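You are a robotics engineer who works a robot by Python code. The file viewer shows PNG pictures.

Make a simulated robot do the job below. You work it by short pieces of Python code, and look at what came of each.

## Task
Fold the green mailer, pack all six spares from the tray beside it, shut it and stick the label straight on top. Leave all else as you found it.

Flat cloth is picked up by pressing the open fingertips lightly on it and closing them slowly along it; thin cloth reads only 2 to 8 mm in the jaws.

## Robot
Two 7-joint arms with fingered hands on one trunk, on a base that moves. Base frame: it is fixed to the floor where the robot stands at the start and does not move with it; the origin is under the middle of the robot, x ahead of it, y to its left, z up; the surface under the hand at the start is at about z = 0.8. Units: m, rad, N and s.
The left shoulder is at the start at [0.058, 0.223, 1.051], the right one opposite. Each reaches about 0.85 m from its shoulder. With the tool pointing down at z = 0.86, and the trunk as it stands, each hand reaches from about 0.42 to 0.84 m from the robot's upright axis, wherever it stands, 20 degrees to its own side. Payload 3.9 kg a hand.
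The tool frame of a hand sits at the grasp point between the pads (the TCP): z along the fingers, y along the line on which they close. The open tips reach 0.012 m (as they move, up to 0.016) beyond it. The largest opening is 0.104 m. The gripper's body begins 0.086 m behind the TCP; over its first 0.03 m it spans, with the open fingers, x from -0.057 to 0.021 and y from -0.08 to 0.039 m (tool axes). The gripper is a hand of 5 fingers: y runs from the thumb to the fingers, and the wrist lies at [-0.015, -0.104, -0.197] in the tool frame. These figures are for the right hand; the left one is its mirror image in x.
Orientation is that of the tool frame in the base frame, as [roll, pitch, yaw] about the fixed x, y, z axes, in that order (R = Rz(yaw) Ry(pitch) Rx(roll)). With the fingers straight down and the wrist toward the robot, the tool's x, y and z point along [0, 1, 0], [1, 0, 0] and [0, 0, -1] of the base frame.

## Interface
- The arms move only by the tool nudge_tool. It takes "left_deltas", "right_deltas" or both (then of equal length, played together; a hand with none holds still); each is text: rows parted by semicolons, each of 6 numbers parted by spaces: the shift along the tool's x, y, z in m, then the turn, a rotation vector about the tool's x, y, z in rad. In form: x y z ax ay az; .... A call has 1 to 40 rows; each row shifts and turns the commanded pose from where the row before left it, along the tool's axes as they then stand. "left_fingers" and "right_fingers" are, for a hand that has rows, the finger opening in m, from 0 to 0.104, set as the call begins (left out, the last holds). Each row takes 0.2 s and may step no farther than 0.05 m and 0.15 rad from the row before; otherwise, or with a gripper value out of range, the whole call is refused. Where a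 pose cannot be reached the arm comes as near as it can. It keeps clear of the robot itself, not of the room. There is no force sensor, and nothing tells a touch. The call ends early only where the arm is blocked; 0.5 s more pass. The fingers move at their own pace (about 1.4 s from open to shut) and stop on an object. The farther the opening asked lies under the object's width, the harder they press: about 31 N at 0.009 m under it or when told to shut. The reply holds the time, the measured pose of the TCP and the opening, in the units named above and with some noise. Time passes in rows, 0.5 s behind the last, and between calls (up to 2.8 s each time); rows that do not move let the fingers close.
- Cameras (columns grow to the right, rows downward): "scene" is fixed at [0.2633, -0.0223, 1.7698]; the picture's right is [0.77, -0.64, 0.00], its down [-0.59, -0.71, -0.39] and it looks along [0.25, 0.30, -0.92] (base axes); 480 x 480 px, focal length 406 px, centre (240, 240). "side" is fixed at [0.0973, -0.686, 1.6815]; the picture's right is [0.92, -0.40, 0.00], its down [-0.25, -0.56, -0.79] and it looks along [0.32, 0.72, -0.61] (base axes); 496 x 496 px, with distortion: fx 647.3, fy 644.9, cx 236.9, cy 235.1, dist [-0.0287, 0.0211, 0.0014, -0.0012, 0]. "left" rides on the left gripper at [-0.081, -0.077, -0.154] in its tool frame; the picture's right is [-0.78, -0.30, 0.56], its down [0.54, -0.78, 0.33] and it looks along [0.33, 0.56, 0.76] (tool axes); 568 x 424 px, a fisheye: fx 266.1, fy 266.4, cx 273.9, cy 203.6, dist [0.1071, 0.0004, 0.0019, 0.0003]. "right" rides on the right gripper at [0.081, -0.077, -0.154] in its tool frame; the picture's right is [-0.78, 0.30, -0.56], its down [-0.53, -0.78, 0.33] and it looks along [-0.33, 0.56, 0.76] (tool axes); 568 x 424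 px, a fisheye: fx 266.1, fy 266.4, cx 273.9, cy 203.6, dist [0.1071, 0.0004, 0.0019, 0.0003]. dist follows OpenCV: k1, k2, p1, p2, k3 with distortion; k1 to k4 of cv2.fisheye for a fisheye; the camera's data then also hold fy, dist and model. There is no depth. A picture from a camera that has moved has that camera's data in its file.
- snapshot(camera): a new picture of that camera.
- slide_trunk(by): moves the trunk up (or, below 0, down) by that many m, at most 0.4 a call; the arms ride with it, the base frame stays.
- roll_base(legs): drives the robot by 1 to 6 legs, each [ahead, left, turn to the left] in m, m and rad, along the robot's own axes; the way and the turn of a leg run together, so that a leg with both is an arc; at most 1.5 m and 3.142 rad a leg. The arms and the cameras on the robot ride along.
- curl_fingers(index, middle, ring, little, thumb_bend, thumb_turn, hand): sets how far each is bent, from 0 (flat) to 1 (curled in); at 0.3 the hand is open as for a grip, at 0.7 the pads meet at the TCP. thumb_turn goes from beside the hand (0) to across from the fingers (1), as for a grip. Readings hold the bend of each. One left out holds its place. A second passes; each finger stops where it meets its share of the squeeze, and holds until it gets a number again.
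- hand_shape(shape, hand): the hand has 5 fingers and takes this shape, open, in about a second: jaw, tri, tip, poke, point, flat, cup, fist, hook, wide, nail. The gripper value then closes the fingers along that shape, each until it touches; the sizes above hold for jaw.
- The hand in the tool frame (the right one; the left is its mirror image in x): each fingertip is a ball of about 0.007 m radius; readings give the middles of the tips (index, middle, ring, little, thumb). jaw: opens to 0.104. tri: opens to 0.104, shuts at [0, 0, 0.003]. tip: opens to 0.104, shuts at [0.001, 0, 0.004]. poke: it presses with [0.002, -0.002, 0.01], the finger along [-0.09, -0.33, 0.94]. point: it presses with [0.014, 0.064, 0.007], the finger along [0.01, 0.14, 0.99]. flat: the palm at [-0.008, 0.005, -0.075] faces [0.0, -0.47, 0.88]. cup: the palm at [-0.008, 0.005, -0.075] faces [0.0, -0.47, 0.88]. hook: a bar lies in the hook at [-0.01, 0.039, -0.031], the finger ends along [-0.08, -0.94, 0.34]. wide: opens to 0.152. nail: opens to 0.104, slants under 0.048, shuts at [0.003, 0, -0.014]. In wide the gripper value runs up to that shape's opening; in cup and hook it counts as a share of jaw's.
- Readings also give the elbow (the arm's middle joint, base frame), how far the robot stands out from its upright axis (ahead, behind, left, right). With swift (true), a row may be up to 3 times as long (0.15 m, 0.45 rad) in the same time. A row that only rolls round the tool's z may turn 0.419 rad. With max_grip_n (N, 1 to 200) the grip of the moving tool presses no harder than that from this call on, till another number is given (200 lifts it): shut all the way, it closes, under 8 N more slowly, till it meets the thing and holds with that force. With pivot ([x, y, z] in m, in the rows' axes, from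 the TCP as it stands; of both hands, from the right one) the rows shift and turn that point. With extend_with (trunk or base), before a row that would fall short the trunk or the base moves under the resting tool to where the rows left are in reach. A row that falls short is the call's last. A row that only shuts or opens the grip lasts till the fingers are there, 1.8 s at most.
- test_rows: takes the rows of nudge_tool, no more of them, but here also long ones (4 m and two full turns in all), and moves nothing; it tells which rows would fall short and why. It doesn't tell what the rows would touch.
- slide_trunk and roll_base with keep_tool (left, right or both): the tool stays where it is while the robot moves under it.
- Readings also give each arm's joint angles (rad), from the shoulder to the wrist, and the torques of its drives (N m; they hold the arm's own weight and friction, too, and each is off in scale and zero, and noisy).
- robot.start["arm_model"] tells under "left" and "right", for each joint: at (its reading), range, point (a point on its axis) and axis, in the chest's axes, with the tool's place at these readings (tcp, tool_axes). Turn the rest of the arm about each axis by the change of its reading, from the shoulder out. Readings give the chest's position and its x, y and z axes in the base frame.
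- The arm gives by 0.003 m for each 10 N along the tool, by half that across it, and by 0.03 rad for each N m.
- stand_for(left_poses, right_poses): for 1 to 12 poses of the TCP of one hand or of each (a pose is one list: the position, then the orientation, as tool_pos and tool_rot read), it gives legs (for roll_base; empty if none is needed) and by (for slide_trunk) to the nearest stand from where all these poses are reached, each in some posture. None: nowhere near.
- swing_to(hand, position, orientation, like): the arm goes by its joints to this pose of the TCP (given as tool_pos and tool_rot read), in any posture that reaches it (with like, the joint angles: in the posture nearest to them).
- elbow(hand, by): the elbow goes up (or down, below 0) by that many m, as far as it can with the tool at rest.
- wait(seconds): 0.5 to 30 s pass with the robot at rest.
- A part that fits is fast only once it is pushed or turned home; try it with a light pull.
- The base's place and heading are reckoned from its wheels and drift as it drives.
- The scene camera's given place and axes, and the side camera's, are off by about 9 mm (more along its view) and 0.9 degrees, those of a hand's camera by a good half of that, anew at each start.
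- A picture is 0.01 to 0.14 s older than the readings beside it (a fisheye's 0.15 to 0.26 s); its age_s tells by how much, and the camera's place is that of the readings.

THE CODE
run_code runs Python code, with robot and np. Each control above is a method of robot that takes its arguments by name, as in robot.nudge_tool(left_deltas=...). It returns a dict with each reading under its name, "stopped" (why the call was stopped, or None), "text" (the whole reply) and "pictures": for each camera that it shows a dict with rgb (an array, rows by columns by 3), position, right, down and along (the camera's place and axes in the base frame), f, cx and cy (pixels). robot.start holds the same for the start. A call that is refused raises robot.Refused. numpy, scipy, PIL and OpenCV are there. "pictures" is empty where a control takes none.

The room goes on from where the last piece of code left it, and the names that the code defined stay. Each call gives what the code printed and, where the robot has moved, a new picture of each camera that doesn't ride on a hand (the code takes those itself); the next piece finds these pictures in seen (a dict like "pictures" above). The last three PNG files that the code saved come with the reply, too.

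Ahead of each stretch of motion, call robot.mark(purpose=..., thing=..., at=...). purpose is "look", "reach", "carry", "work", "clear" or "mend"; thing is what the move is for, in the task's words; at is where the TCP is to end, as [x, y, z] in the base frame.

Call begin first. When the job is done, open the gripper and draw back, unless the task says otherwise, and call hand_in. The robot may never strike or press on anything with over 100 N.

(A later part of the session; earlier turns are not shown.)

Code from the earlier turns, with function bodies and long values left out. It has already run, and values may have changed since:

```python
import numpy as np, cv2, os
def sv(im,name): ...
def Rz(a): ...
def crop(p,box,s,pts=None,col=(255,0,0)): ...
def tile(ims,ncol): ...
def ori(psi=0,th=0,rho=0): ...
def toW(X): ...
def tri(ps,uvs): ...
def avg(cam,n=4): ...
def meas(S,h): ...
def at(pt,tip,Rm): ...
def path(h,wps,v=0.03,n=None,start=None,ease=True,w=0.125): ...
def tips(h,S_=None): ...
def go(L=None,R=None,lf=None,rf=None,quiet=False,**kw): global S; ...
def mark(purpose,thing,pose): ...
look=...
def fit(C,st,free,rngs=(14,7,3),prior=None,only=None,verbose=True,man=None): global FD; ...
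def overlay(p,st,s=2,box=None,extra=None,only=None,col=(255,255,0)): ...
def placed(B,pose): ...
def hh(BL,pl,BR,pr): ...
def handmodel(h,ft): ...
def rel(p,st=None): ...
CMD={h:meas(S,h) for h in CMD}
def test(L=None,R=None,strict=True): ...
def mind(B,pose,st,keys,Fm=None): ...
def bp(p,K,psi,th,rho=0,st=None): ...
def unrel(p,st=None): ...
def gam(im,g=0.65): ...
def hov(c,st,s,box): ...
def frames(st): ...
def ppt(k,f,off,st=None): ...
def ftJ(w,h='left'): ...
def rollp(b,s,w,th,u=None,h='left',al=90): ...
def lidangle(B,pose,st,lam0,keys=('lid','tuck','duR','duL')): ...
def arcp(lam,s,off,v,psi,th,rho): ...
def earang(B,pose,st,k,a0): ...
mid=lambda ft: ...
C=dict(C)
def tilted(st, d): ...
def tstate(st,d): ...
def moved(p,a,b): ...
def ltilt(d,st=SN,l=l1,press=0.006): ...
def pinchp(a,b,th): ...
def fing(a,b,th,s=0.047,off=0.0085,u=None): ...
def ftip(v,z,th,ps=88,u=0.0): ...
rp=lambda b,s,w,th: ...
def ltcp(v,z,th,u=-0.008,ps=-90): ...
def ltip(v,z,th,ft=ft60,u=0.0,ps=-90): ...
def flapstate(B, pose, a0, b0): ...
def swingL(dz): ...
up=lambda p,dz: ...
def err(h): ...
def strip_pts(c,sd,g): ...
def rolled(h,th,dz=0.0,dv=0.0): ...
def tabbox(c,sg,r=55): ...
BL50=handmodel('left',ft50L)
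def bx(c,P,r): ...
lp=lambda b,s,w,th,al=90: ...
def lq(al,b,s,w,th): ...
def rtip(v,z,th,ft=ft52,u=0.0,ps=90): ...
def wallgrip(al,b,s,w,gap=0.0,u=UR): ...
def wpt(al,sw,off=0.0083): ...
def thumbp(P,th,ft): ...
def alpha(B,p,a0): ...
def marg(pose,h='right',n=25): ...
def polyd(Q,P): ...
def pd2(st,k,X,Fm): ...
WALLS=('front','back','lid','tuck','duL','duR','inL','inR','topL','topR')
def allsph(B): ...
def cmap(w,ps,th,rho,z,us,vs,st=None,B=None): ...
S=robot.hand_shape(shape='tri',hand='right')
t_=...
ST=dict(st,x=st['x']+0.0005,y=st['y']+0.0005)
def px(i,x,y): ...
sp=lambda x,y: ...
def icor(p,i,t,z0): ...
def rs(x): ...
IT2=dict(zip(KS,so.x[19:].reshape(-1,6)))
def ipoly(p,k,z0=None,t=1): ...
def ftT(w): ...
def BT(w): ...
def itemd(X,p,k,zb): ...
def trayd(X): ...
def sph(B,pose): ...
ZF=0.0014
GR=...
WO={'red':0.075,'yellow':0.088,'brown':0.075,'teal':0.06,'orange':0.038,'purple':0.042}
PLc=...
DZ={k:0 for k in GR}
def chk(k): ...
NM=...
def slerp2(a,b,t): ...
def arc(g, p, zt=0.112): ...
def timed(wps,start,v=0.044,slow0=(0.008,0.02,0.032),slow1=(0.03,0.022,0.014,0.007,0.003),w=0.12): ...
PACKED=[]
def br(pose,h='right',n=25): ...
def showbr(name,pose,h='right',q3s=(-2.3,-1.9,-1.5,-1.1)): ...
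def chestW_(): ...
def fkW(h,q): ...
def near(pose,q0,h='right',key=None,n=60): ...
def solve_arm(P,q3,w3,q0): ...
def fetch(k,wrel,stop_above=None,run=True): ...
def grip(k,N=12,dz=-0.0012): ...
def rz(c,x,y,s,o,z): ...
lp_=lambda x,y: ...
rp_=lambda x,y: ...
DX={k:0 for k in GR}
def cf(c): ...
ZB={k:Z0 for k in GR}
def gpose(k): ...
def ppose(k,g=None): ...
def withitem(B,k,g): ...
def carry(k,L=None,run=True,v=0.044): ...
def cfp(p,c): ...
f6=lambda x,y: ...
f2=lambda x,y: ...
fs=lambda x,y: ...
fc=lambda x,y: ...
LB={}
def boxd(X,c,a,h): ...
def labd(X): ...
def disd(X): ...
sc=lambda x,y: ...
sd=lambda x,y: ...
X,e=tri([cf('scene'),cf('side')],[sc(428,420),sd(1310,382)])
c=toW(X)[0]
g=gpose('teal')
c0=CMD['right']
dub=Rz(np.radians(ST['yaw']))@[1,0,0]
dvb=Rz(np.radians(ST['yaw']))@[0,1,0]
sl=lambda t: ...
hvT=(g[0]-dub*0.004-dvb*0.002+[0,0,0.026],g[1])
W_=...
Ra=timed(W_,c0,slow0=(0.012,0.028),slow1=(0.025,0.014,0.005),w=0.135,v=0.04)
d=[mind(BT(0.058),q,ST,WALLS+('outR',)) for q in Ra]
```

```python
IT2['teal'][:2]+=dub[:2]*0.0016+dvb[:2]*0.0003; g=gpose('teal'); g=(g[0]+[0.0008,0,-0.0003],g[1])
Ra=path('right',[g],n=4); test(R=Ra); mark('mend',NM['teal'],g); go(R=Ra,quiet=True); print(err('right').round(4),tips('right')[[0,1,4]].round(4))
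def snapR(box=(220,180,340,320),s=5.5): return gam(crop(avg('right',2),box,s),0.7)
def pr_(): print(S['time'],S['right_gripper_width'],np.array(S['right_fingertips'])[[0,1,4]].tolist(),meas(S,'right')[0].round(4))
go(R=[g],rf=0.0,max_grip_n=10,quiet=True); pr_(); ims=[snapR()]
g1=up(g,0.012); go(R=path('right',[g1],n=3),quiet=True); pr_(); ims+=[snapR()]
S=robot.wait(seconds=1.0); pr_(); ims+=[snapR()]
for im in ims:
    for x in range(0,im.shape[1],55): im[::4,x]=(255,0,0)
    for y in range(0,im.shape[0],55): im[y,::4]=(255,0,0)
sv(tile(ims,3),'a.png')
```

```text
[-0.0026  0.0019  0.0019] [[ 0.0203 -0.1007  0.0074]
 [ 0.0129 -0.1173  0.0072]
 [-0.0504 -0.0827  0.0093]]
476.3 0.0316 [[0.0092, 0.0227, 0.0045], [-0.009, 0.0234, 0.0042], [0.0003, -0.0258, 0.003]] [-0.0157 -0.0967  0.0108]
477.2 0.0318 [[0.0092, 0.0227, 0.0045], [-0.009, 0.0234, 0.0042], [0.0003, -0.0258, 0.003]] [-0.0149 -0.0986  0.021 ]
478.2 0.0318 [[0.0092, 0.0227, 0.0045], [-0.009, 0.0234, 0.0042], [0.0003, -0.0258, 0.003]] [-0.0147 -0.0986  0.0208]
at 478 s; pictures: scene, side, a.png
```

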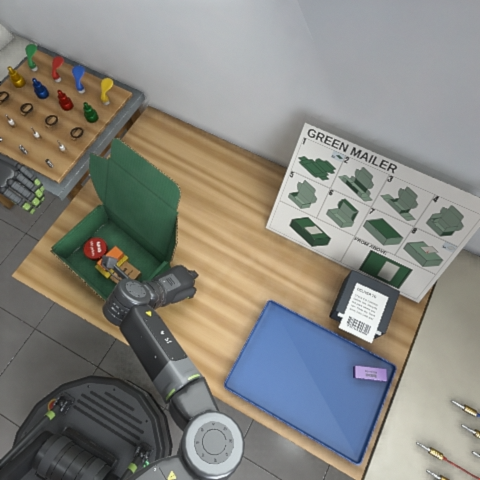

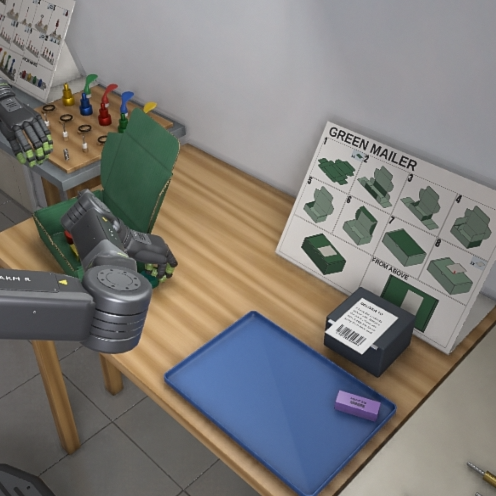

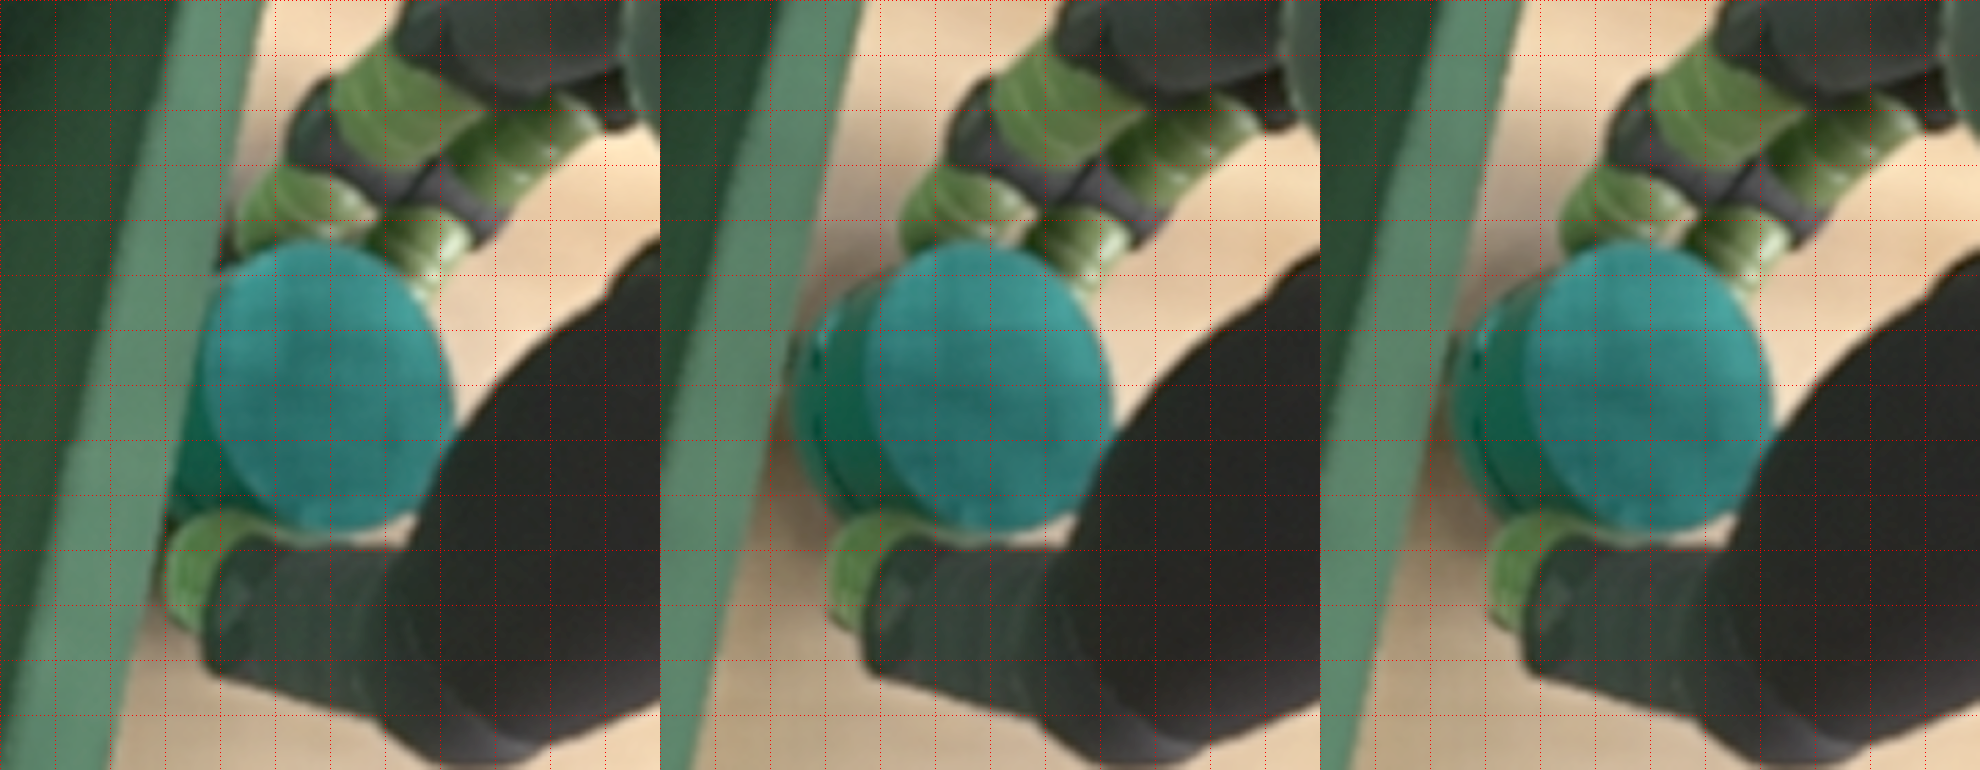

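```python
gm=(np.array([-0.0157,-0.0967,0.0108]),CMD['right'][1]); IT2['teal'][:2]=(gm[0]+gm[1]@[0,-0.001,0.003])[:2]
PLc['teal']=(-0.007,0.061,10,ZF+0.0195+0.001); p=ppose('teal',gm); c0=CMD['right']; sl=lambda t:slerp2(c0[1],p[1],t)
W_=[(rel((0.034,-0.168,0.047)),sl(0.0)),(rel((0.012,-0.168,0.08)),sl(0.03)),(rel((-0.01,-0.14,0.11)),sl(0.15)),(rel((-0.014,-0.05,0.113)),sl(0.5)),(rel((-0.009,0.035,0.095)),sl(0.92)),(p[0]*[1,1,0]+[0,0,0.066],p[1]),p]
Ra=timed(W_,c0,slow0=(0.008,0.02,0.03),slow1=(0.025,0.017,0.009,0.004),v=0.037); B=withitem(handmodel('right',S['right_fingertips']),'teal',gm)
d=[mind(B,q,ST,WALLS+('outR',)) for q in Ra]; print(len(Ra),d); assert min(d)[0]>0.011
test(R=Ra); mark('carry',NM['teal'],p); go(R=Ra,quiet=True); pr_(); print(err('right'))
look(('left','right'),n=2); sv(tile([gam(crop(C['left'],(120,30,420,330),3.2),0.7),gam(crop(C['right'],(100,60,420,380),3),0.7)],2),'a.png')
```

```text
14 [(0.0157, 'palm', 'duR'), (0.0178, 'palm', 'duR'), (0.0248, 'index', 'duR'), (0.0228, 'item', 'outR'), (0.0257, 'item', 'topR'), (0.0273, 'item', 'topR'), (0.0461, 'item', 'inR'), (0.0472, 'thumb_tip', 'front'), (0.0442, 'thumb_tip', 'front'), (0.0389, 'thumb', 'front'), (0.0261, 'index', 'inL'), (0.0249, 'index', 'inL'), (0.0249, 'index', 'inL'), (0.0249, 'index', 'inL')]
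481.4 0.0318 [[0.0084, 0.0217, 0.0046], [-0.009, 0.0234, 0.0042], [0.0003, -0.0258, 0.003]] [-0.0269  0.1328  0.0354]
[-0.00090954 -0.00046656  0.0017    ]
at 481 s; pictures: scene, side, a.png
```

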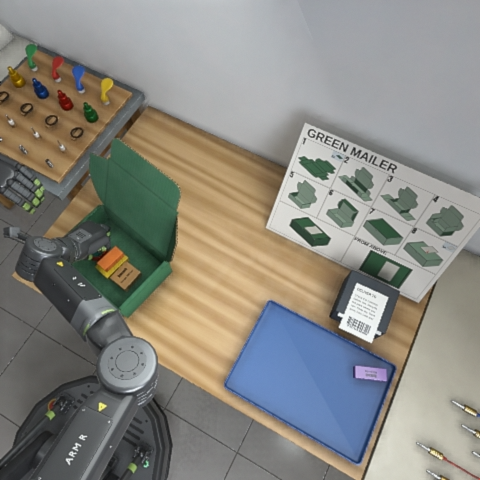

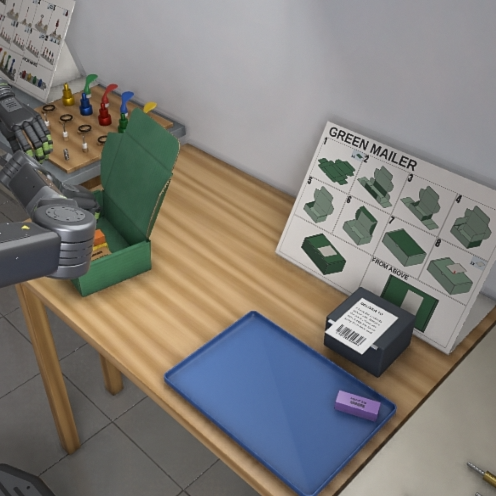

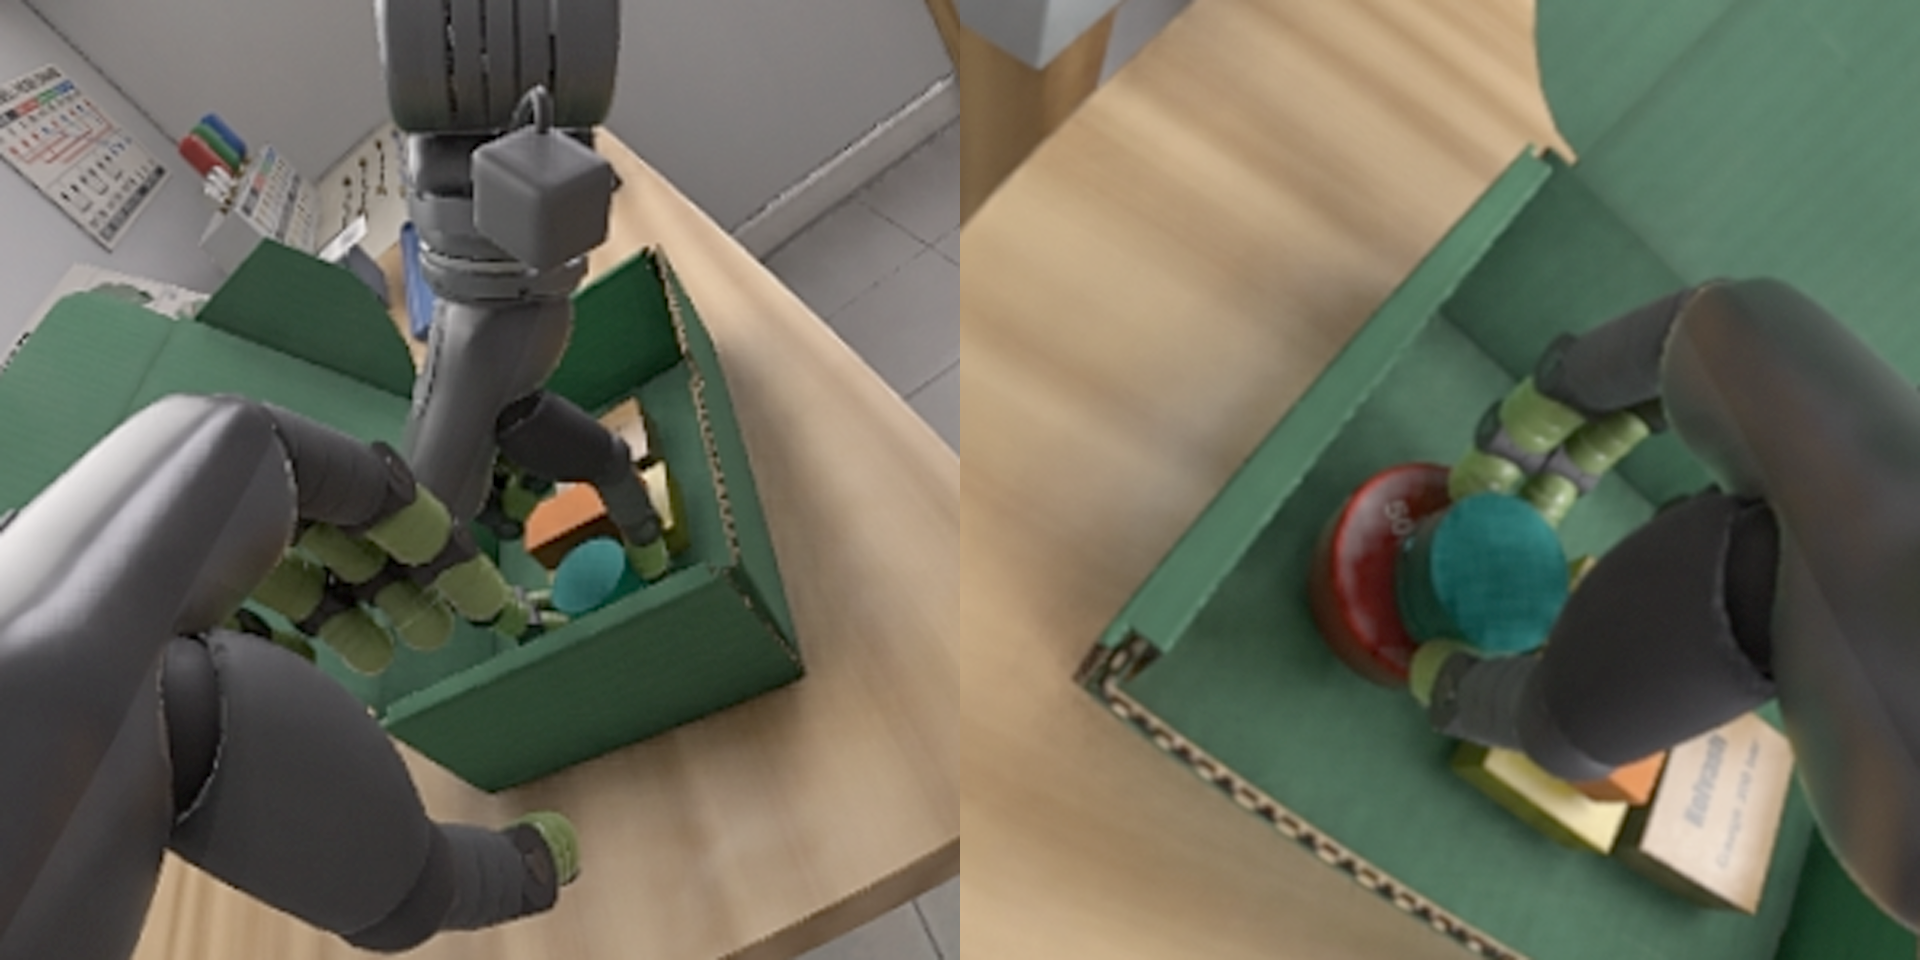

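```python
PACKED.append('teal'); ZB['purple']=0.005; IT2['purple'][:2]+=[-0.0015,0.0003]; DZ['purple']=-0.0025
for ps in(22.7,14):
  for th in(0,4,8):
    for rho in(-6,-10,-14):
        for dx in(0,-0.008):
            GR['purple']=(ps,th,rho,0.0253); DX['purple']=dx; g=gpose('purple'); B=BT(0.04)
            print(ps,th,rho,dx,'m %.2f'%marg(g)[0],'lab',[round(float(labd(sph(B,up(g,dz))).min()),3) for dz in(0,0.025,0.05)],'rim %.4f'%trayd(sph(B,g)).min(),((ftT(0.02)[[0,1,4]]@g[1].T+g[0])[:,2]-0.005).round(4))
```

```text
22.7 0 -6 0 m -9.00 lab [0.013, 0.001, 0.008] rim -0.0039 [0.007  0.0083 0.0089]
22.7 0 -6 -0.008 m -9.00 lab [0.014, 0.005, 0.011] rim -0.0039 [0.007  0.0083 0.0089]
22.7 0 -10 0 m 0.27 lab [0.014, 0.001, 0.008] rim -0.0027 [0.007  0.0095 0.0095]
22.7 0 -10 -0.008 m -9.00 lab [0.014, 0.004, 0.01] rim -0.0027 [0.007  0.0095 0.0095]
22.7 0 -14 0 m 0.51 lab [0.013, 0.002, 0.007] rim -0.0016 [0.007  0.0106 0.0101]
22.7 0 -14 -0.008 m 0.40 lab [0.014, 0.003, 0.009] rim -0.0021 [0.007  0.0106 0.0101]
22.7 4 -6 0 m -9.00 lab [0.015, 0.002, 0.009] rim -0.0016 [0.0076 0.0089 0.0072]
22.7 4 -6 -0.008 m -9.00 lab [0.016, 0.006, 0.013] rim -0.0016 [0.0076 0.0089 0.0072]
22.7 4 -10 0 m 0.36 lab [0.016, 0.002, 0.009] rim -0.0010 [0.007  0.0095 0.0072]
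22.7 4 -10 -0.008 m -9.00 lab [0.016, 0.005, 0.012] rim -0.0010 [0.007  0.0095 0.0072]
22.7 4 -14 0 m 0.56 lab [0.015, 0.003, 0.009] rim -0.0001 [0.0068 0.0105 0.0076]
22.7 4 -14 -0.008 m 0.45 lab [0.016, 0.004, 0.011] rim -0.0008 [0.0068 0.0105 0.0076]
22.7 8 -6 0 m -9.00 lab [0.015, 0.005, 0.012] rim 0.0026 [0.0101 0.0115 0.0074]
22.7 8 -6 -0.008 m -9.00 lab [0.017, 0.008, 0.015] rim 0.0011 [0.0101 0.0115 0.0074]
22.7 8 -10 0 m 0.42 lab [0.016, 0.004, 0.012] rim 0.0032 [0.0095 0.0121 0.0074]
22.7 8 -10 -0.008 m 0.23 lab [0.016, 0.006, 0.014] rim 0.0014 [0.0095 0.0121 0.0074]
22.7 8 -14 0 m 0.59 lab [0.017, 0.004, 0.011] rim 0.0037 [0.0089 0.0127 0.0074]
22.7 8 -14 -0.008 m 0.50 lab [0.017, 0.005, 0.013] rim 0.0017 [0.0089 0.0127 0.0074]
14 0 -6 0 m 0.30 lab [0.012, 0.004, 0.009] rim -0.0039 [0.007  0.0083 0.0089]
14 0 -6 -0.008 m -9.00 lab [0.016, 0.011, 0.015] rim -0.0039 [0.007  0.0083 0.0089]
14 0 -10 0 m 0.51 lab [0.012, 0.003, 0.009] rim -0.0027 [0.007  0.0095 0.0095]
14 0 -10 -0.008 m 0.41 lab [0.015, 0.009, 0.014] rim -0.0033 [0.007  0.0095 0.0095]
14 0 -14 0 m 0.65 lab [0.012, 0.002, 0.008] rim -0.0023 [0.007  0.0106 0.0101]
14 0 -14 -0.008 m 0.57 lab [0.014, 0.007, 0.013] rim -0.0033 [0.007  0.0106 0.0101]
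14 4 -6 0 m 0.42 lab [0.014, 0.004, 0.011] rim -0.0016 [0.0076 0.0089 0.0072]
14 4 -6 -0.008 m 0.25 lab [0.018, 0.011, 0.017] rim -0.0016 [0.0076 0.0089 0.0072]
14 4 -10 0 m 0.58 lab [0.014, 0.003, 0.01] rim -0.0010 [0.007  0.0095 0.0072]
14 4 -10 -0.008 m 0.49 lab [0.017, 0.01, 0.016] rim -0.0016 [0.007  0.0095 0.0072]
14 4 -14 0 m 0.70 lab [0.014, 0.002, 0.009] rim -0.0009 [0.0068 0.0105 0.0076]
14 4 -14 -0.008 m 0.63 lab [0.016, 0.008, 0.015] rim -0.0019 [0.0068 0.0105 0.0076]
14 8 -6 0 m 0.50 lab [0.015, 0.006, 0.013] rim 0.0026 [0.0101 0.0115 0.0074]
14 8 -6 -0.008 m 0.38 lab [0.019, 0.012, 0.019] rim 0.0022 [0.0101 0.0115 0.0074]
14 8 -10 0 m 0.64 lab [0.015, 0.004, 0.012] rim 0.0031 [0.0095 0.0121 0.0074]
14 8 -10 -0.008 m 0.56 lab [0.018, 0.01, 0.018] rim 0.0024 [0.0095 0.0121 0.0074]
14 8 -14 0 m 0.75 lab [0.015, 0.003, 0.011] rim 0.0025 [0.0089 0.0127 0.0074]
14 8 -14 -0.008 m 0.69 lab [0.017, 0.009, 0.017] rim 0.0018 [0.0089 0.0127 0.0074]
at 481 s; pictures: none, as the robot has not moved
```

```python
GR['purple']=(20.5,6,-11.5,0.0253); DX['purple']=-0.002; WO['purple']=0.042; g=gpose('purple'); c0=CMD['right']; B=BT(0.042)
KI=ftT(0.042)[0]; tI=g[0]+g[1]@KI
hvP=at(tI+[-0.003,-0.001,0.03],KI,ori(20.5,19,-11.5)); midP=at(tI+[0,0,0.014],KI,ori(20.5,13,-11.5))
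sl=lambda t:slerp2(c0[1],hvP[1],t)
W_=[(c0[0]+[0,0,0.035],sl(0.0)),(rel((-0.012,0.03,0.103)),sl(0.04)),(rel((-0.018,-0.125,0.116)),sl(0.2)),(np.array([-0.05,-0.3,0.1]),sl(0.6)),(np.array([-0.025,-0.5,0.08]),sl(0.92)),(hvP[0]+[-0.014,0.012,0.012],hvP[1]),hvP]
Ra=timed(W_,c0,slow0=(0.008,0.02,0.03),slow1=(0.03,0.018,0.009,0.004),w=0.135,v=0.046); Rb=path('right',[midP,g],n=5,start=hvP)
d=[mind(BT(0.05),q,ST,WALLS+('outR',))[0] for q in Ra]; dl=[round(float(min(labd(sph(B,q)).min(),disd(sph(B,q)).min())),3) for q in Ra[-9:]+Rb]; di=[round(float(itemd(sph(B,q),IT2['purple'],'purple',0.005).min()),3) for q in Ra[-5:]+Rb]
print(len(Ra),min(d),dl,di,marg(g)[0]); assert min(d)>0.011 and min(dl)>0.008
test(R=Ra+Rb)
mark('clear',NM['teal'],Ra[3]); go(R=[c0,c0]+Ra[:4],rf=0.052,quiet=True)
mark('reach',NM['purple'],hvP); go(R=Ra[4:],rf=0.042)
look(('right','scene','side'),n=3); CT7=dict(C)
tp=tips('right')[[0,1,4]]
sv(overlay(C['right'],None,5.2,(150,60,400,330),extra=[ipoly(IT2['purple'],'purple',z0=0.005,t=t) for t in(0,1)]+[p+0.007*np.c_[np.cos(t_),np.sin(t_),0*t_] for p in ftT(0.042)[[0,1,4]]@g[1].T+g[0]]+[[LB[k] for k in('FL','FR','BR','BL')]]),'a.png')
```

```text
23 0.0241 [0.116, 0.084, 0.062, 0.053, 0.037, 0.025, 0.02, 0.016, 0.014, 0.011, 0.009, 0.012, 0.014, 0.015] [0.039, 0.026, 0.017, 0.012, 0.009, 0.008, 0.007, 0.007, 0.007, 0.007] 0.5055409253881121
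t 489.0 stopped None chest [-0.57   0.015  0.388] [-0.305, 0.086]
left [-0.0378  0.2765  0.1523] [-91.2  18.   -0.1] err mm [-0.7 -0.6  2.3] mrad [-0.  2.  0.] w 0.049 jaw [0.51, 0.51, 0.5, 0.51, 0.51, 1.0] 
   q [1.134, 0.826, -0.974, 1.11, 2.135, -1.492, -1.429] tau [14.85, 4.25, 6.48, 2.47, 1.02, 0.11, 0.01] elb [-0.32  0.47  0.29]
right [ 0.0228 -0.5898  0.041 ] [ 20.4  18.5 -11.5] err mm [-1.8 -2.2  0.6] mrad [-4.  8. -2.] w 0.041 tri [0.54, 0.54, 0.95, 0.96, 0.55, 1.0] 
   q [0.899, 1.094, -1.054, 0.745, 2.416, -0.579, -1.443] tau [14.08, 10.2, 4.39, 0.9, 0.42, 0.42, 0.11] elb [-0.39 -0.49  0.29]
at 489 s; pictures: scene, side, a.png
```

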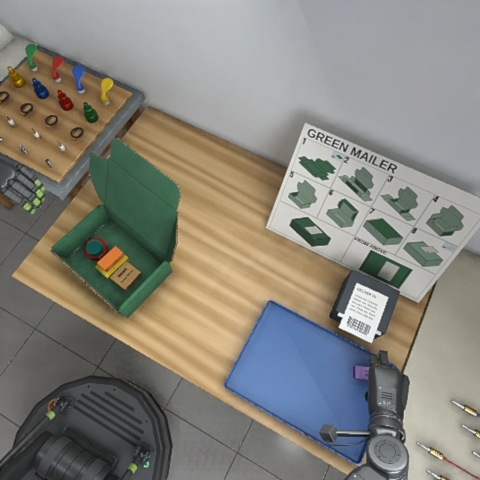

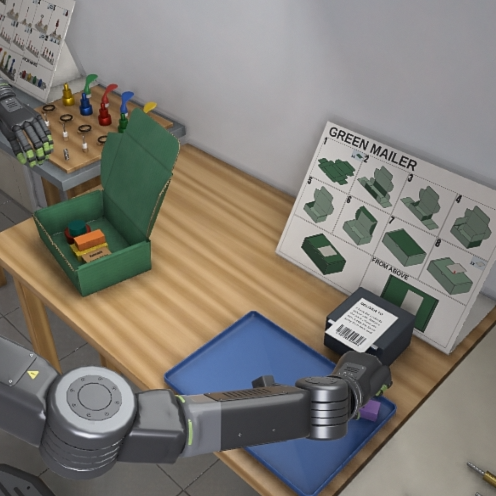

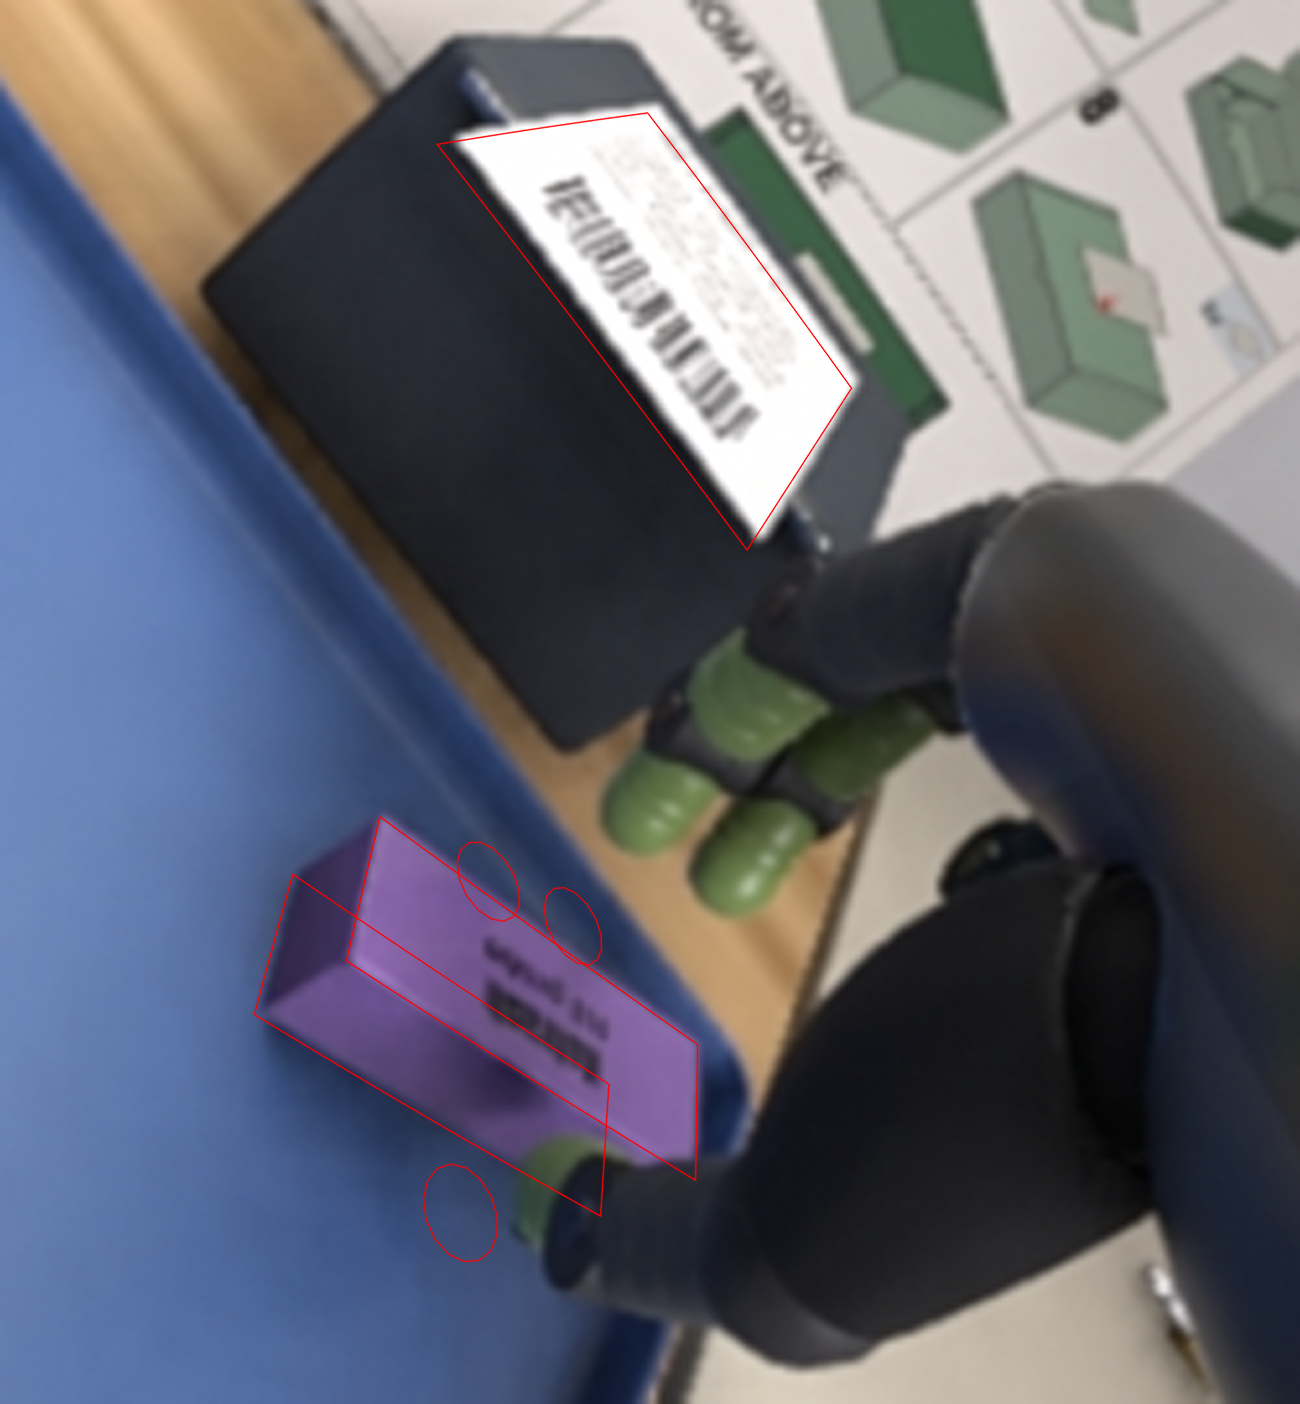

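```python
g=(g[0]+[0.0008,0.001,-0.0005],g[1]); Rb=path('right',[midP,g],n=5)
test(R=Rb); mark('reach',NM['purple'],g); go(R=Rb,quiet=True); print(err('right').round(4),tips('right')[[0,1,4]].round(4))
go(R=[g],rf=0.0,max_grip_n=8,quiet=True); pr_(); print(tips('right')[[0,1,4]].round(4)); gm=(meas(S,'right')[0],g[1]); ims=[snapR((215,180,335,320))]
g1=(g[0]+[-0.008,0,0.012],g[1]); mark('carry',NM['purple'],g1); go(R=path('right',[g1],n=3)+[g1,g1],quiet=True); pr_(); ims+=[snapR((215,180,335,320))]
for im in ims:
    for x in range(0,im.shape[1],55): im[::4,x]=(255,0,0)
    for y in range(0,im.shape[0],55): im[y,::4]=(255,0,0)
sv(tile(ims,2),'a.png')
```

```text
[0.0003 0.0001 0.0025] [[ 0.0528 -0.5682  0.0159]
 [ 0.0584 -0.5852  0.0191]
 [ 0.0015 -0.5968  0.0127]]
492.3 0.0229 [[0.008, 0.0179, 0.0046], [-0.009, 0.0186, 0.0035], [-0.0001, -0.0181, 0.0028]] [ 0.0282 -0.5859  0.0188]
[[ 0.0431 -0.573   0.0146]
 [ 0.0491 -0.5883  0.0191]
 [ 0.0119 -0.5927  0.0142]]
493.4 0.0229 [[0.008, 0.0179, 0.0046], [-0.009, 0.0186, 0.0035], [-0.0001, -0.0181, 0.0028]] [ 0.0218 -0.5859  0.0312]
at 493 s; pictures: scene, side, a.png
```

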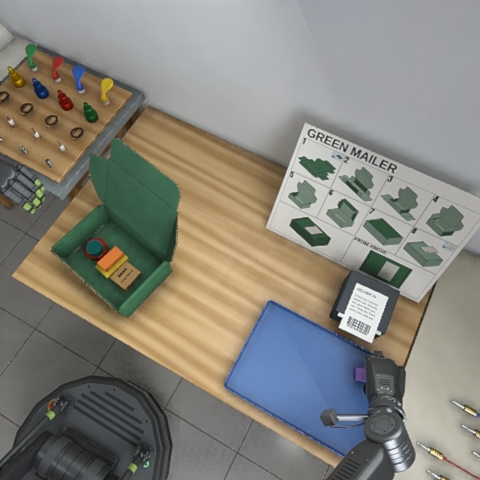

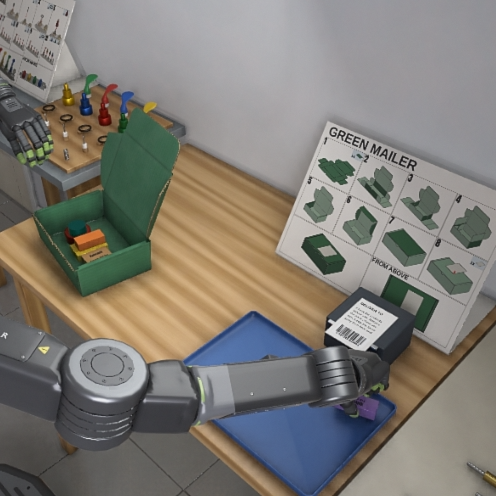

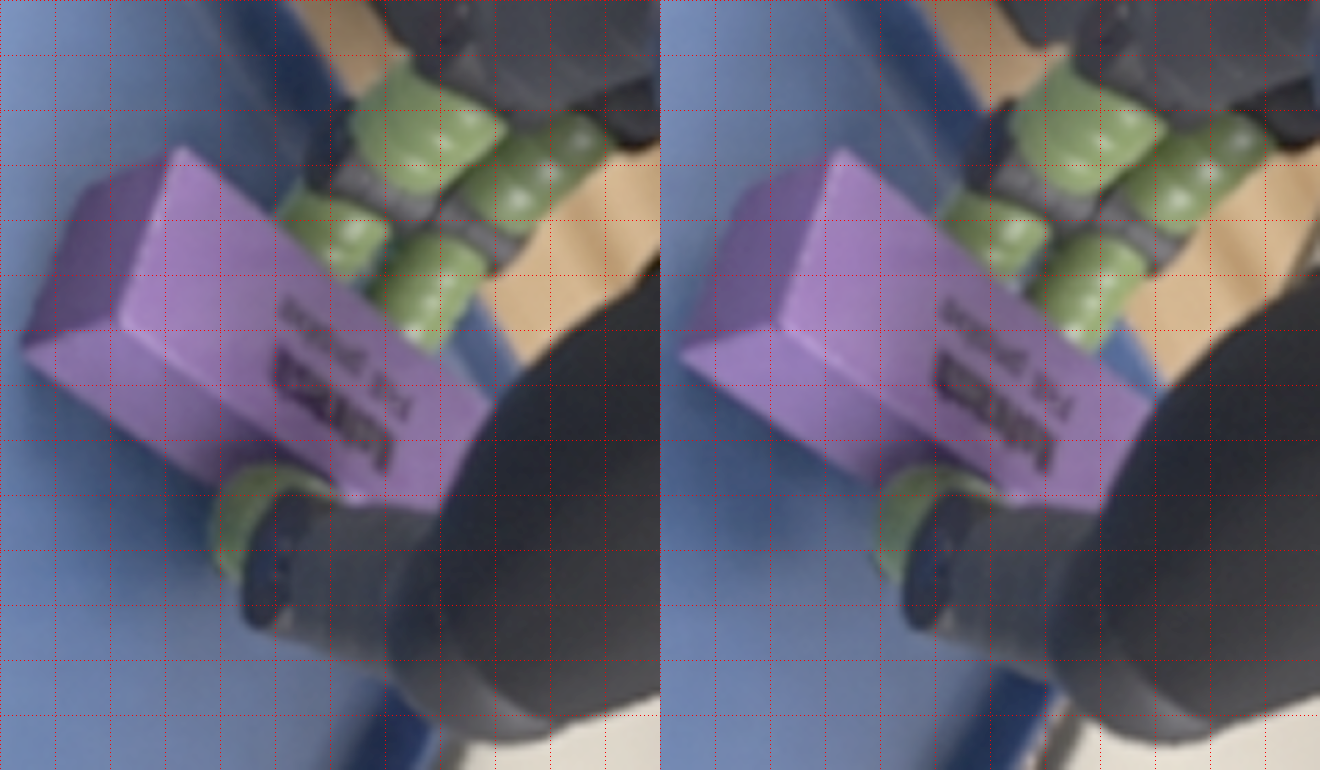

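```python
PLc['purple']=(-0.007,-0.052,20,ZF+0.0213+0.001); ZB['purple']=0.0052; p=ppose('purple',gm); c0=CMD['right']; sl=lambda t:slerp2(c0[1],p[1],t)
W_=[(np.array([-0.002,-0.565,0.042]),sl(0.03)),(np.array([-0.035,-0.45,0.046]),sl(0.2)),(np.array([-0.06,-0.27,0.052]),sl(0.5)),(rel((-0.008,-0.215,0.085)),sl(0.75)),(rel((-0.012,-0.14,0.112)),sl(0.9)),(rel((-0.01,-0.072,0.104)),sl(1)),(p[0]*[1,1,0]+[0,0,0.07],p[1]),p]
Ra=timed(W_,c0,slow0=(0.008,0.018,0.028),slow1=(0.024,0.016,0.009,0.004),v=0.036); B=withitem(handmodel('right',S['right_fingertips']),'purple',gm)
oq=np.r_[rel((-0.004,0.007,0))[:2],ST['yaw'],IT2['orange'][3:]]
d=[mind(B,q,ST,WALLS+('outR',)) for q in Ra]; dl=[round(float(labd(sph(B,q)).min()),3) for q in Ra[:6]]; print(len(Ra),d[10:],dl,[round(float(itemd(sph(B,q),oq,'orange',0.0185).min()),3) for q in Ra[-5:]],round(float(min(trayd(sph(B,q)).min() for q in Ra)),3)); assert min(d)[0]>0.01 and min(dl)>0.008
test(R=Ra); mark('carry',NM['purple'],p); go(R=Ra,quiet=True); pr_(); print(err('right'))
look(('left','right'),n=2); sv(tile([gam(crop(C['left'],(120,30,420,330),3.2),0.7),gam(crop(C['right'],(100,60,420,380),3),0.7)],2),'a.png')
```

```text
24 [(0.159, 'palm', 'duR'), (0.1309, 'palm', 'duR'), (0.1072, 'palm', 'duR'), (0.0853, 'index', 'duR'), (0.0609, 'item', 'outR'), (0.0313, 'item', 'outR'), (0.023, 'item', 'topR'), (0.0269, 'thumb_tip', 'topR'), (0.0204, 'item', 'topR'), (0.0155, 'item', 'inR'), (0.0209, 'item', 'inR'), (0.0209, 'item', 'inR'), (0.0209, 'item', 'inR'), (0.0209, 'item', 'inR')] [0.02, 0.022, 0.032, 0.042, 0.048, 0.064] [0.04, 0.017, 0.008, 0.008, 0.008] 0.011
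498.5 0.0204 [[0.01, 0.0177, 0.0046], [-0.009, 0.0186, 0.0035], [-0.0011, -0.0187, 0.0027]] [-0.048   0.0223  0.0405]
[0.00030173 0.00056264 0.0032    ]
at 499 s; pictures: scene, side, a.png
```

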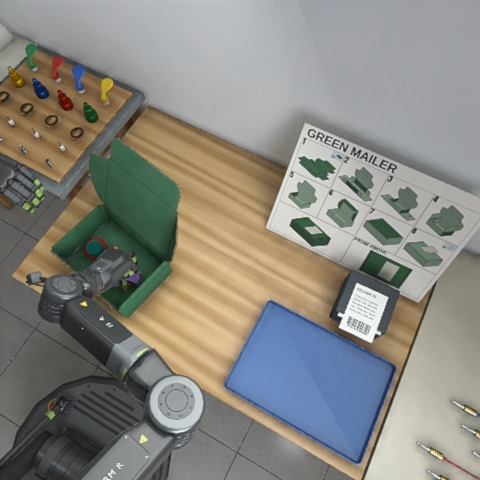

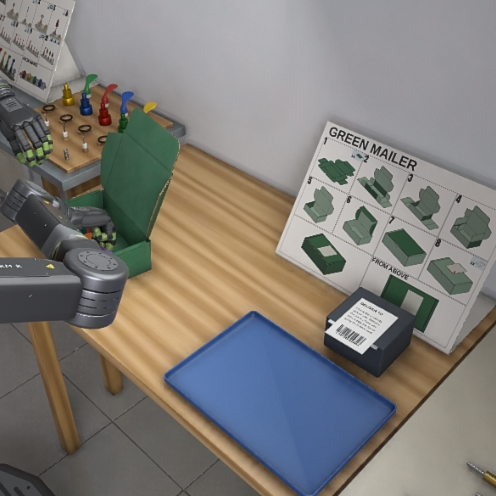

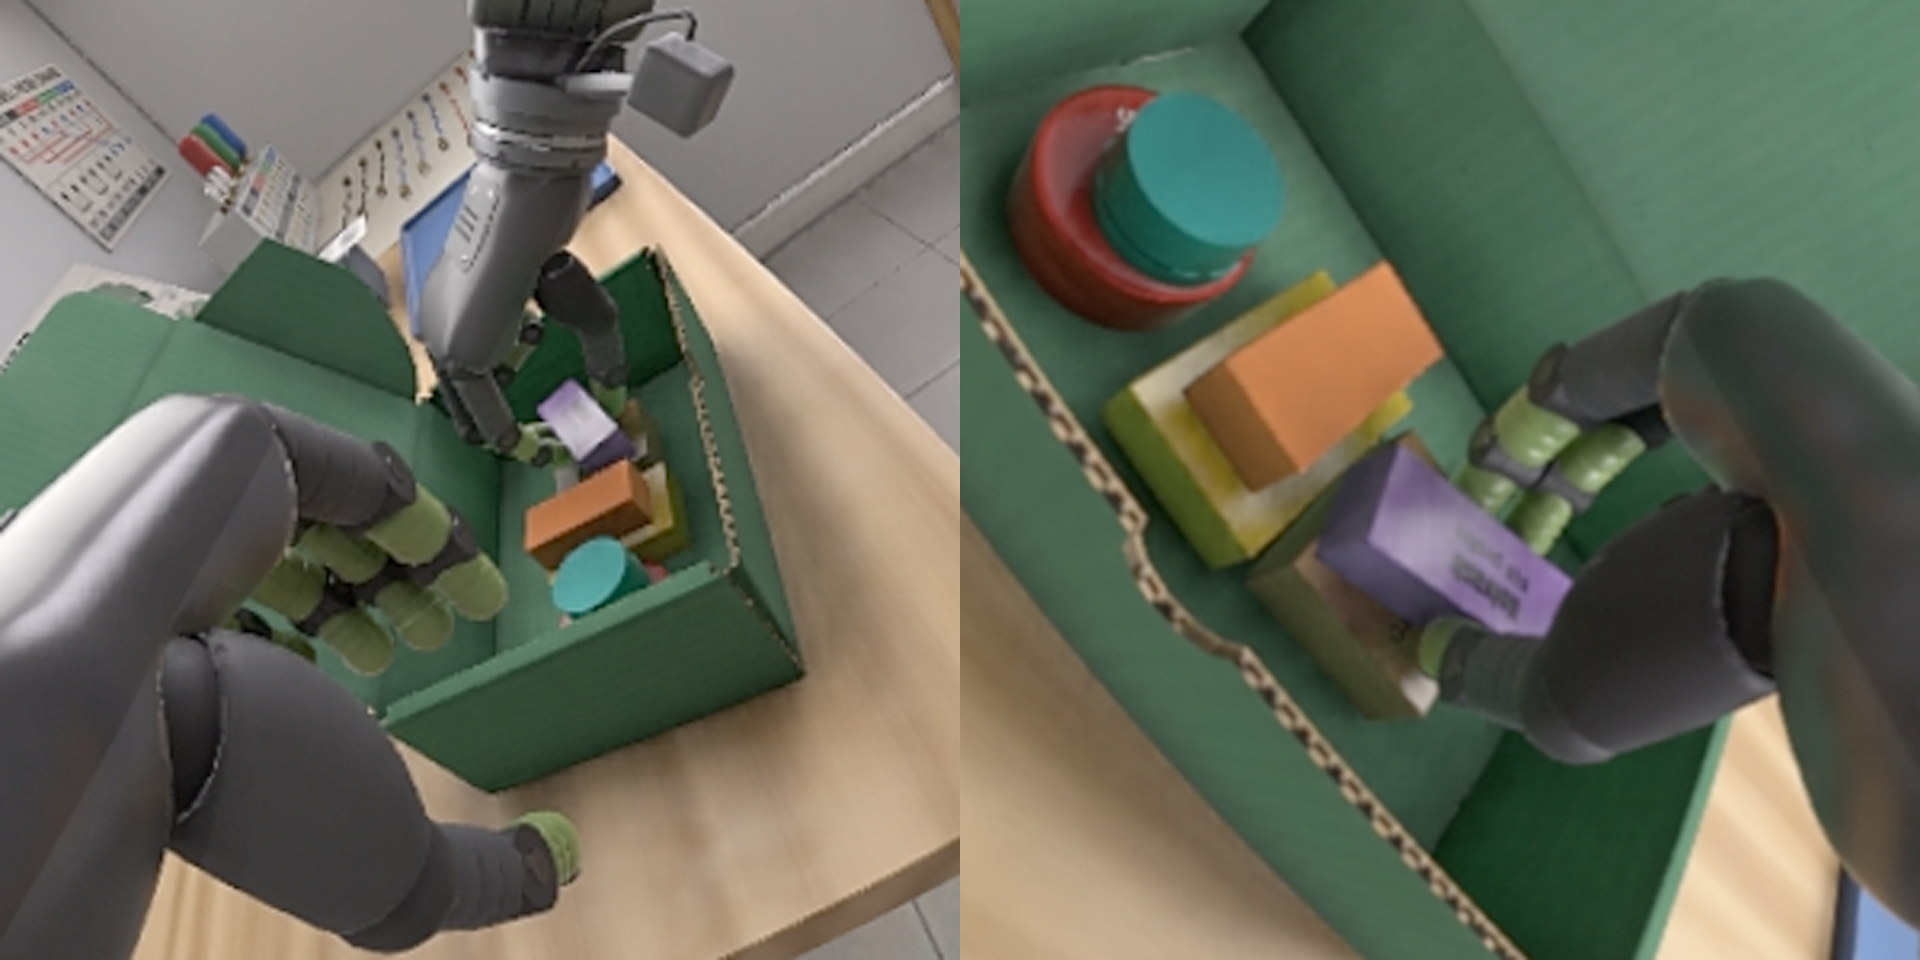

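```python
look(('left','right','scene','side'),n=3)
st=fit(C,dict(ST),['x','y','yaw','back','front','lid','duR'],rngs=(8,5,3),prior={'back':3,'front':3,'x':0.005},only=('base','front','back','lid','tuck','duL','duR','outL','outR'))
ST=dict(st,x=st['x']+0.0005,y=st['y']+0.0005)
def lids(lam,dL=None,dR=None,tau=None,back=None,st=None):
    s=dict(st or ST); s['back']=s['back'] if back is None else back; s['lid']=lam-s['back']
    for k,v in(('duL',dL),('duR',dR),('tuck',tau)):
        if v is not None: s[k]=v
    return s
def flapc(s_,sg,s=0.112,w=0.038,off=0.0075): return ppt('duL' if sg>0 else 'duR',(0.1478+s,sg*(0.1075+w)),off,s_)
ALLP=('front','back','lid','tuck','duL','duR','inL','inR','topL','topR','outL','outR')
def dmin(B,pose,s_,skip=(),keys=ALLP):
    Fm=frames(s_); best=(9,)
    for n,X in placed(B,pose).items():
        for k in keys:
            if (n,k) in skip: continue
            d=pd2(s_,k,X,Fm).min()
            if d<best[0]: best=(round(float(d),4),n,k)
    return best
def strip(B): 
    B=dict(B); B['index']=B['index'][:-2]; return B
print(len(BL50['index']),BL50['index'][-3:].round(4),BL50['index_tip'])
statesL=[lids(70,d) for d in(0,20,45,75,100)]+[lids(l,100,100,52,87) for l in(90,115,135,150)]
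statesR=[lids(70,dR=d,tau=52) for d in(46,75,100)]+[lids(l,100,100,52,87) for l in(90,115,135,150)]
res=[]
for w in(0.06,0.085):
  ft=ftJ(w,'left'); B=strip(handmodel('left',ft))
  for ps in(-10,-25,-40):
    for th in(-10,0,15):
      for rho in(-20,-32,-45):
        d=[dmin(B,bp(flapc(s_,1),ft[0],ps,th,rho),s_,skip=(('index_tip','duL'),)) for s_ in statesL]; res.append((min(d),w,ps,th,rho,[x[0] for x in d]))
for r in sorted(res,reverse=True)[:10]: print(r)
```

```text
fit {'left': 79, 'right': 56, 'scene': 131, 'side': 67} med 0.29 x=-33.2(0.5) y=70.9(0.5) yaw=-11.5(0.1) back=83.9(0.5) front=84.7(0.3) lid=-20.8(0.7) duR=46.8(0.7)
9 [[-0.007   0.0489 -0.0213  0.0087]
 [-0.0068  0.0465 -0.0133  0.0083]
 [-0.0064  0.0441 -0.0053  0.008 ]] [[-0.006       0.032       0.00351923  0.0075    ]]
((0.0042, 'middle_tip', 'topL'), 0.085, -10, 0, -32, [0.0043, 0.0086, 0.0113, 0.0128, 0.0113, 0.0089, 0.0069, 0.006, 0.0042])
((0.0041, 'middle_tip', 'topL'), 0.085, -25, 15, -32, [0.005, 0.0069, 0.0098, 0.0123, 0.0082, 0.0087, 0.0071, 0.0061, 0.0041])
((0.0039, 'index', 'duL'), 0.06, -10, 15, -32, [0.0062, 0.0082, 0.0103, 0.0114, 0.0105, 0.0073, 0.0052, 0.0043, 0.0039])
((0.0038, 'index', 'duL'), 0.085, -10, 15, -32, [0.0038, 0.0053, 0.0088, 0.0128, 0.0105, 0.011, 0.0091, 0.0079, 0.0044])
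((0.0031, 'index', 'duL'), 0.085, -40, 15, -32, [0.0063, 0.008, 0.01, 0.011, 0.004, 0.0036, 0.0038, 0.0034, 0.0031])
((0.0027, 'middle_tip', 'duL'), 0.085, -10, -10, -32, [0.0027, 0.0073, 0.0115, 0.0125, 0.0098, 0.0072, 0.0057, 0.005, 0.0044])
((0.0027, 'index', 'duL'), 0.06, -10, 0, -32, [0.0043, 0.0087, 0.0125, 0.0108, 0.0072, 0.0047, 0.0033, 0.0028, 0.0027])
((0.0024, 'index', 'duL'), 0.085, -25, 0, -32, [0.0076, 0.0095, 0.0109, 0.0107, 0.0087, 0.0052, 0.0034, 0.0026, 0.0024])
((0.002, 'index', 'duL'), 0.06, -10, -10, -32, [0.0027, 0.0073, 0.0115, 0.0105, 0.0051, 0.0034, 0.0023, 0.002, 0.0022])
((0.0017, 'index', 'duL'), 0.085, -10, 15, -20, [0.0036, 0.0045, 0.0063, 0.0093, 0.0113, 0.0086, 0.004, 0.0025, 0.0017])
at 499 s; pictures: none, as the robot has not moved
```

```python
WL=0.08; ftL=ftJ(WL,'left'); BLw=handmodel('left',ftL); KP=np.array([0,0,0.0035]); VP=0.015
def tuckp(lam,tau,gam_,w=0.047,v=None,st=None,rho=0):
    s_=lids(lam,tau=tau,st=st); return bp(ppt('tuck',(0.2975+w,VP if v is None else v),0,s_),KP,0,lam+tau-90+gam_,rho,st=st)
def lfl(s_,o=(-22,8,-32),**kw): return bp(flapc(s_,1,**kw),ftL[0],*o)
ftR=ftT(0.08); BRw=BT(0.08)
def rfl(s_,o=(15,15,32),**kw): return bp(flapc(s_,-1,**kw),ftR[0],*o)
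c0=CMD['right']; strad=bp((0.151,VP,0.239),(0,0,0),0,8)
W_=[(c0[0]+[0,0,0.04],c0[1]),bp((-0.002,-0.042,0.125),(0,0,0),14,7,-8),bp((0.045,-0.01,0.235),(0,0,0),5,8,-2),bp((0.105,VP,0.283),(0,0,0),0,8),bp((0.145,VP,0.274),(0,0,0),0,8),strad]
Ra=timed(W_,c0,slow0=(0.008,0.02,0.03),slow1=(0.025,0.016,0.009,0.004),v=0.04)
print(len(Ra),[dmin(BT(0.104 if i>3 else 0.05),q,ST)[0] for i,q in enumerate(Ra)])
pinT=tuckp(71,0,27); Rb=path('right',[pinT],n=6,start=strad)
Rc=path('right',[tuckp(71-5*t,103*t,27*(1-t)**1.2) for t in np.linspace(0.1,1,10)],start=pinT,w=0.11)
print([dmin(BT(0.003),tuckp(71-5*t,103*t,27*(1-t)**1.2),lids(71-5*t,100*t,None,103*t),skip=[(n,'tuck') for n in('index_tip','middle_tip','thumb_tip')]) for t in np.linspace(0,1,6)])
l0=lfl(ST,off=0.02); lA=[bp((0.06,0.215,0.165),ftL[0],-62,14,-12),bp((0.14,0.205,0.172),ftL[0],-32,9,-28),l0]
La=path('left',lA,n=len(Ra)-4); print([dmin(BLw,q,ST)[0] for q in La],[hh(BLw,a,BT(0.104),b)[0] for a,b in zip(La,Ra[4:])])
Lc=path('left',[lfl(lids(71-5*t,100*t)) for t in np.linspace(0,1,11)],start=l0,n=len(Rc)); print([hh(BLw,a,BT(0.003),b) for a,b in zip(Lc,Rc)][::3])
print(len(Rb),len(Rc)); test(L=[CMD['left']]*4+La+[l0]*len(Rb)+Lc,R=Ra+Rb+Rc,strict=False)
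```

```text
14 [0.022, 0.0279, 0.0409, 0.0583, 0.0513, 0.0532, 0.0506, 0.0435, 0.029, 0.015, 0.0175, 0.0181, 0.0133, 0.0114]
[(0.0042, 'ring', 'tuck'), (0.0042, 'ring', 'tuck'), (0.0042, 'ring', 'tuck'), (0.0046, 'ring', 'tuck'), (0.0052, 'ring', 'tuck'), (0.0059, 'ring', 'tuck')]
[0.092, 0.0843, 0.0672, 0.0578, 0.0509, 0.0413, 0.033, 0.0105, 0.0088, 0.0112] [0.146, 0.177, 0.195, 0.205, 0.207, 0.2, 0.175, 0.137, 0.107, 0.094]
[(0.101, 'cam', 'cam'), (0.081, 'cam', 'cam'), (0.084, 'cam', 'cam'), (0.102, 'index', 'index_tip'), (0.075, 'thumb_tip', 'cam')]
6 14
left hand would fall short: row 8, 9, 10, 11, 12 (row 8: the arm is stretched; short by 0.031 m and 0.14 rad; another posture of the arm reaches the last pose; with extend_with the robot looks for a place from which the rows are in reach)
at 499 s; pictures: scene, side
```

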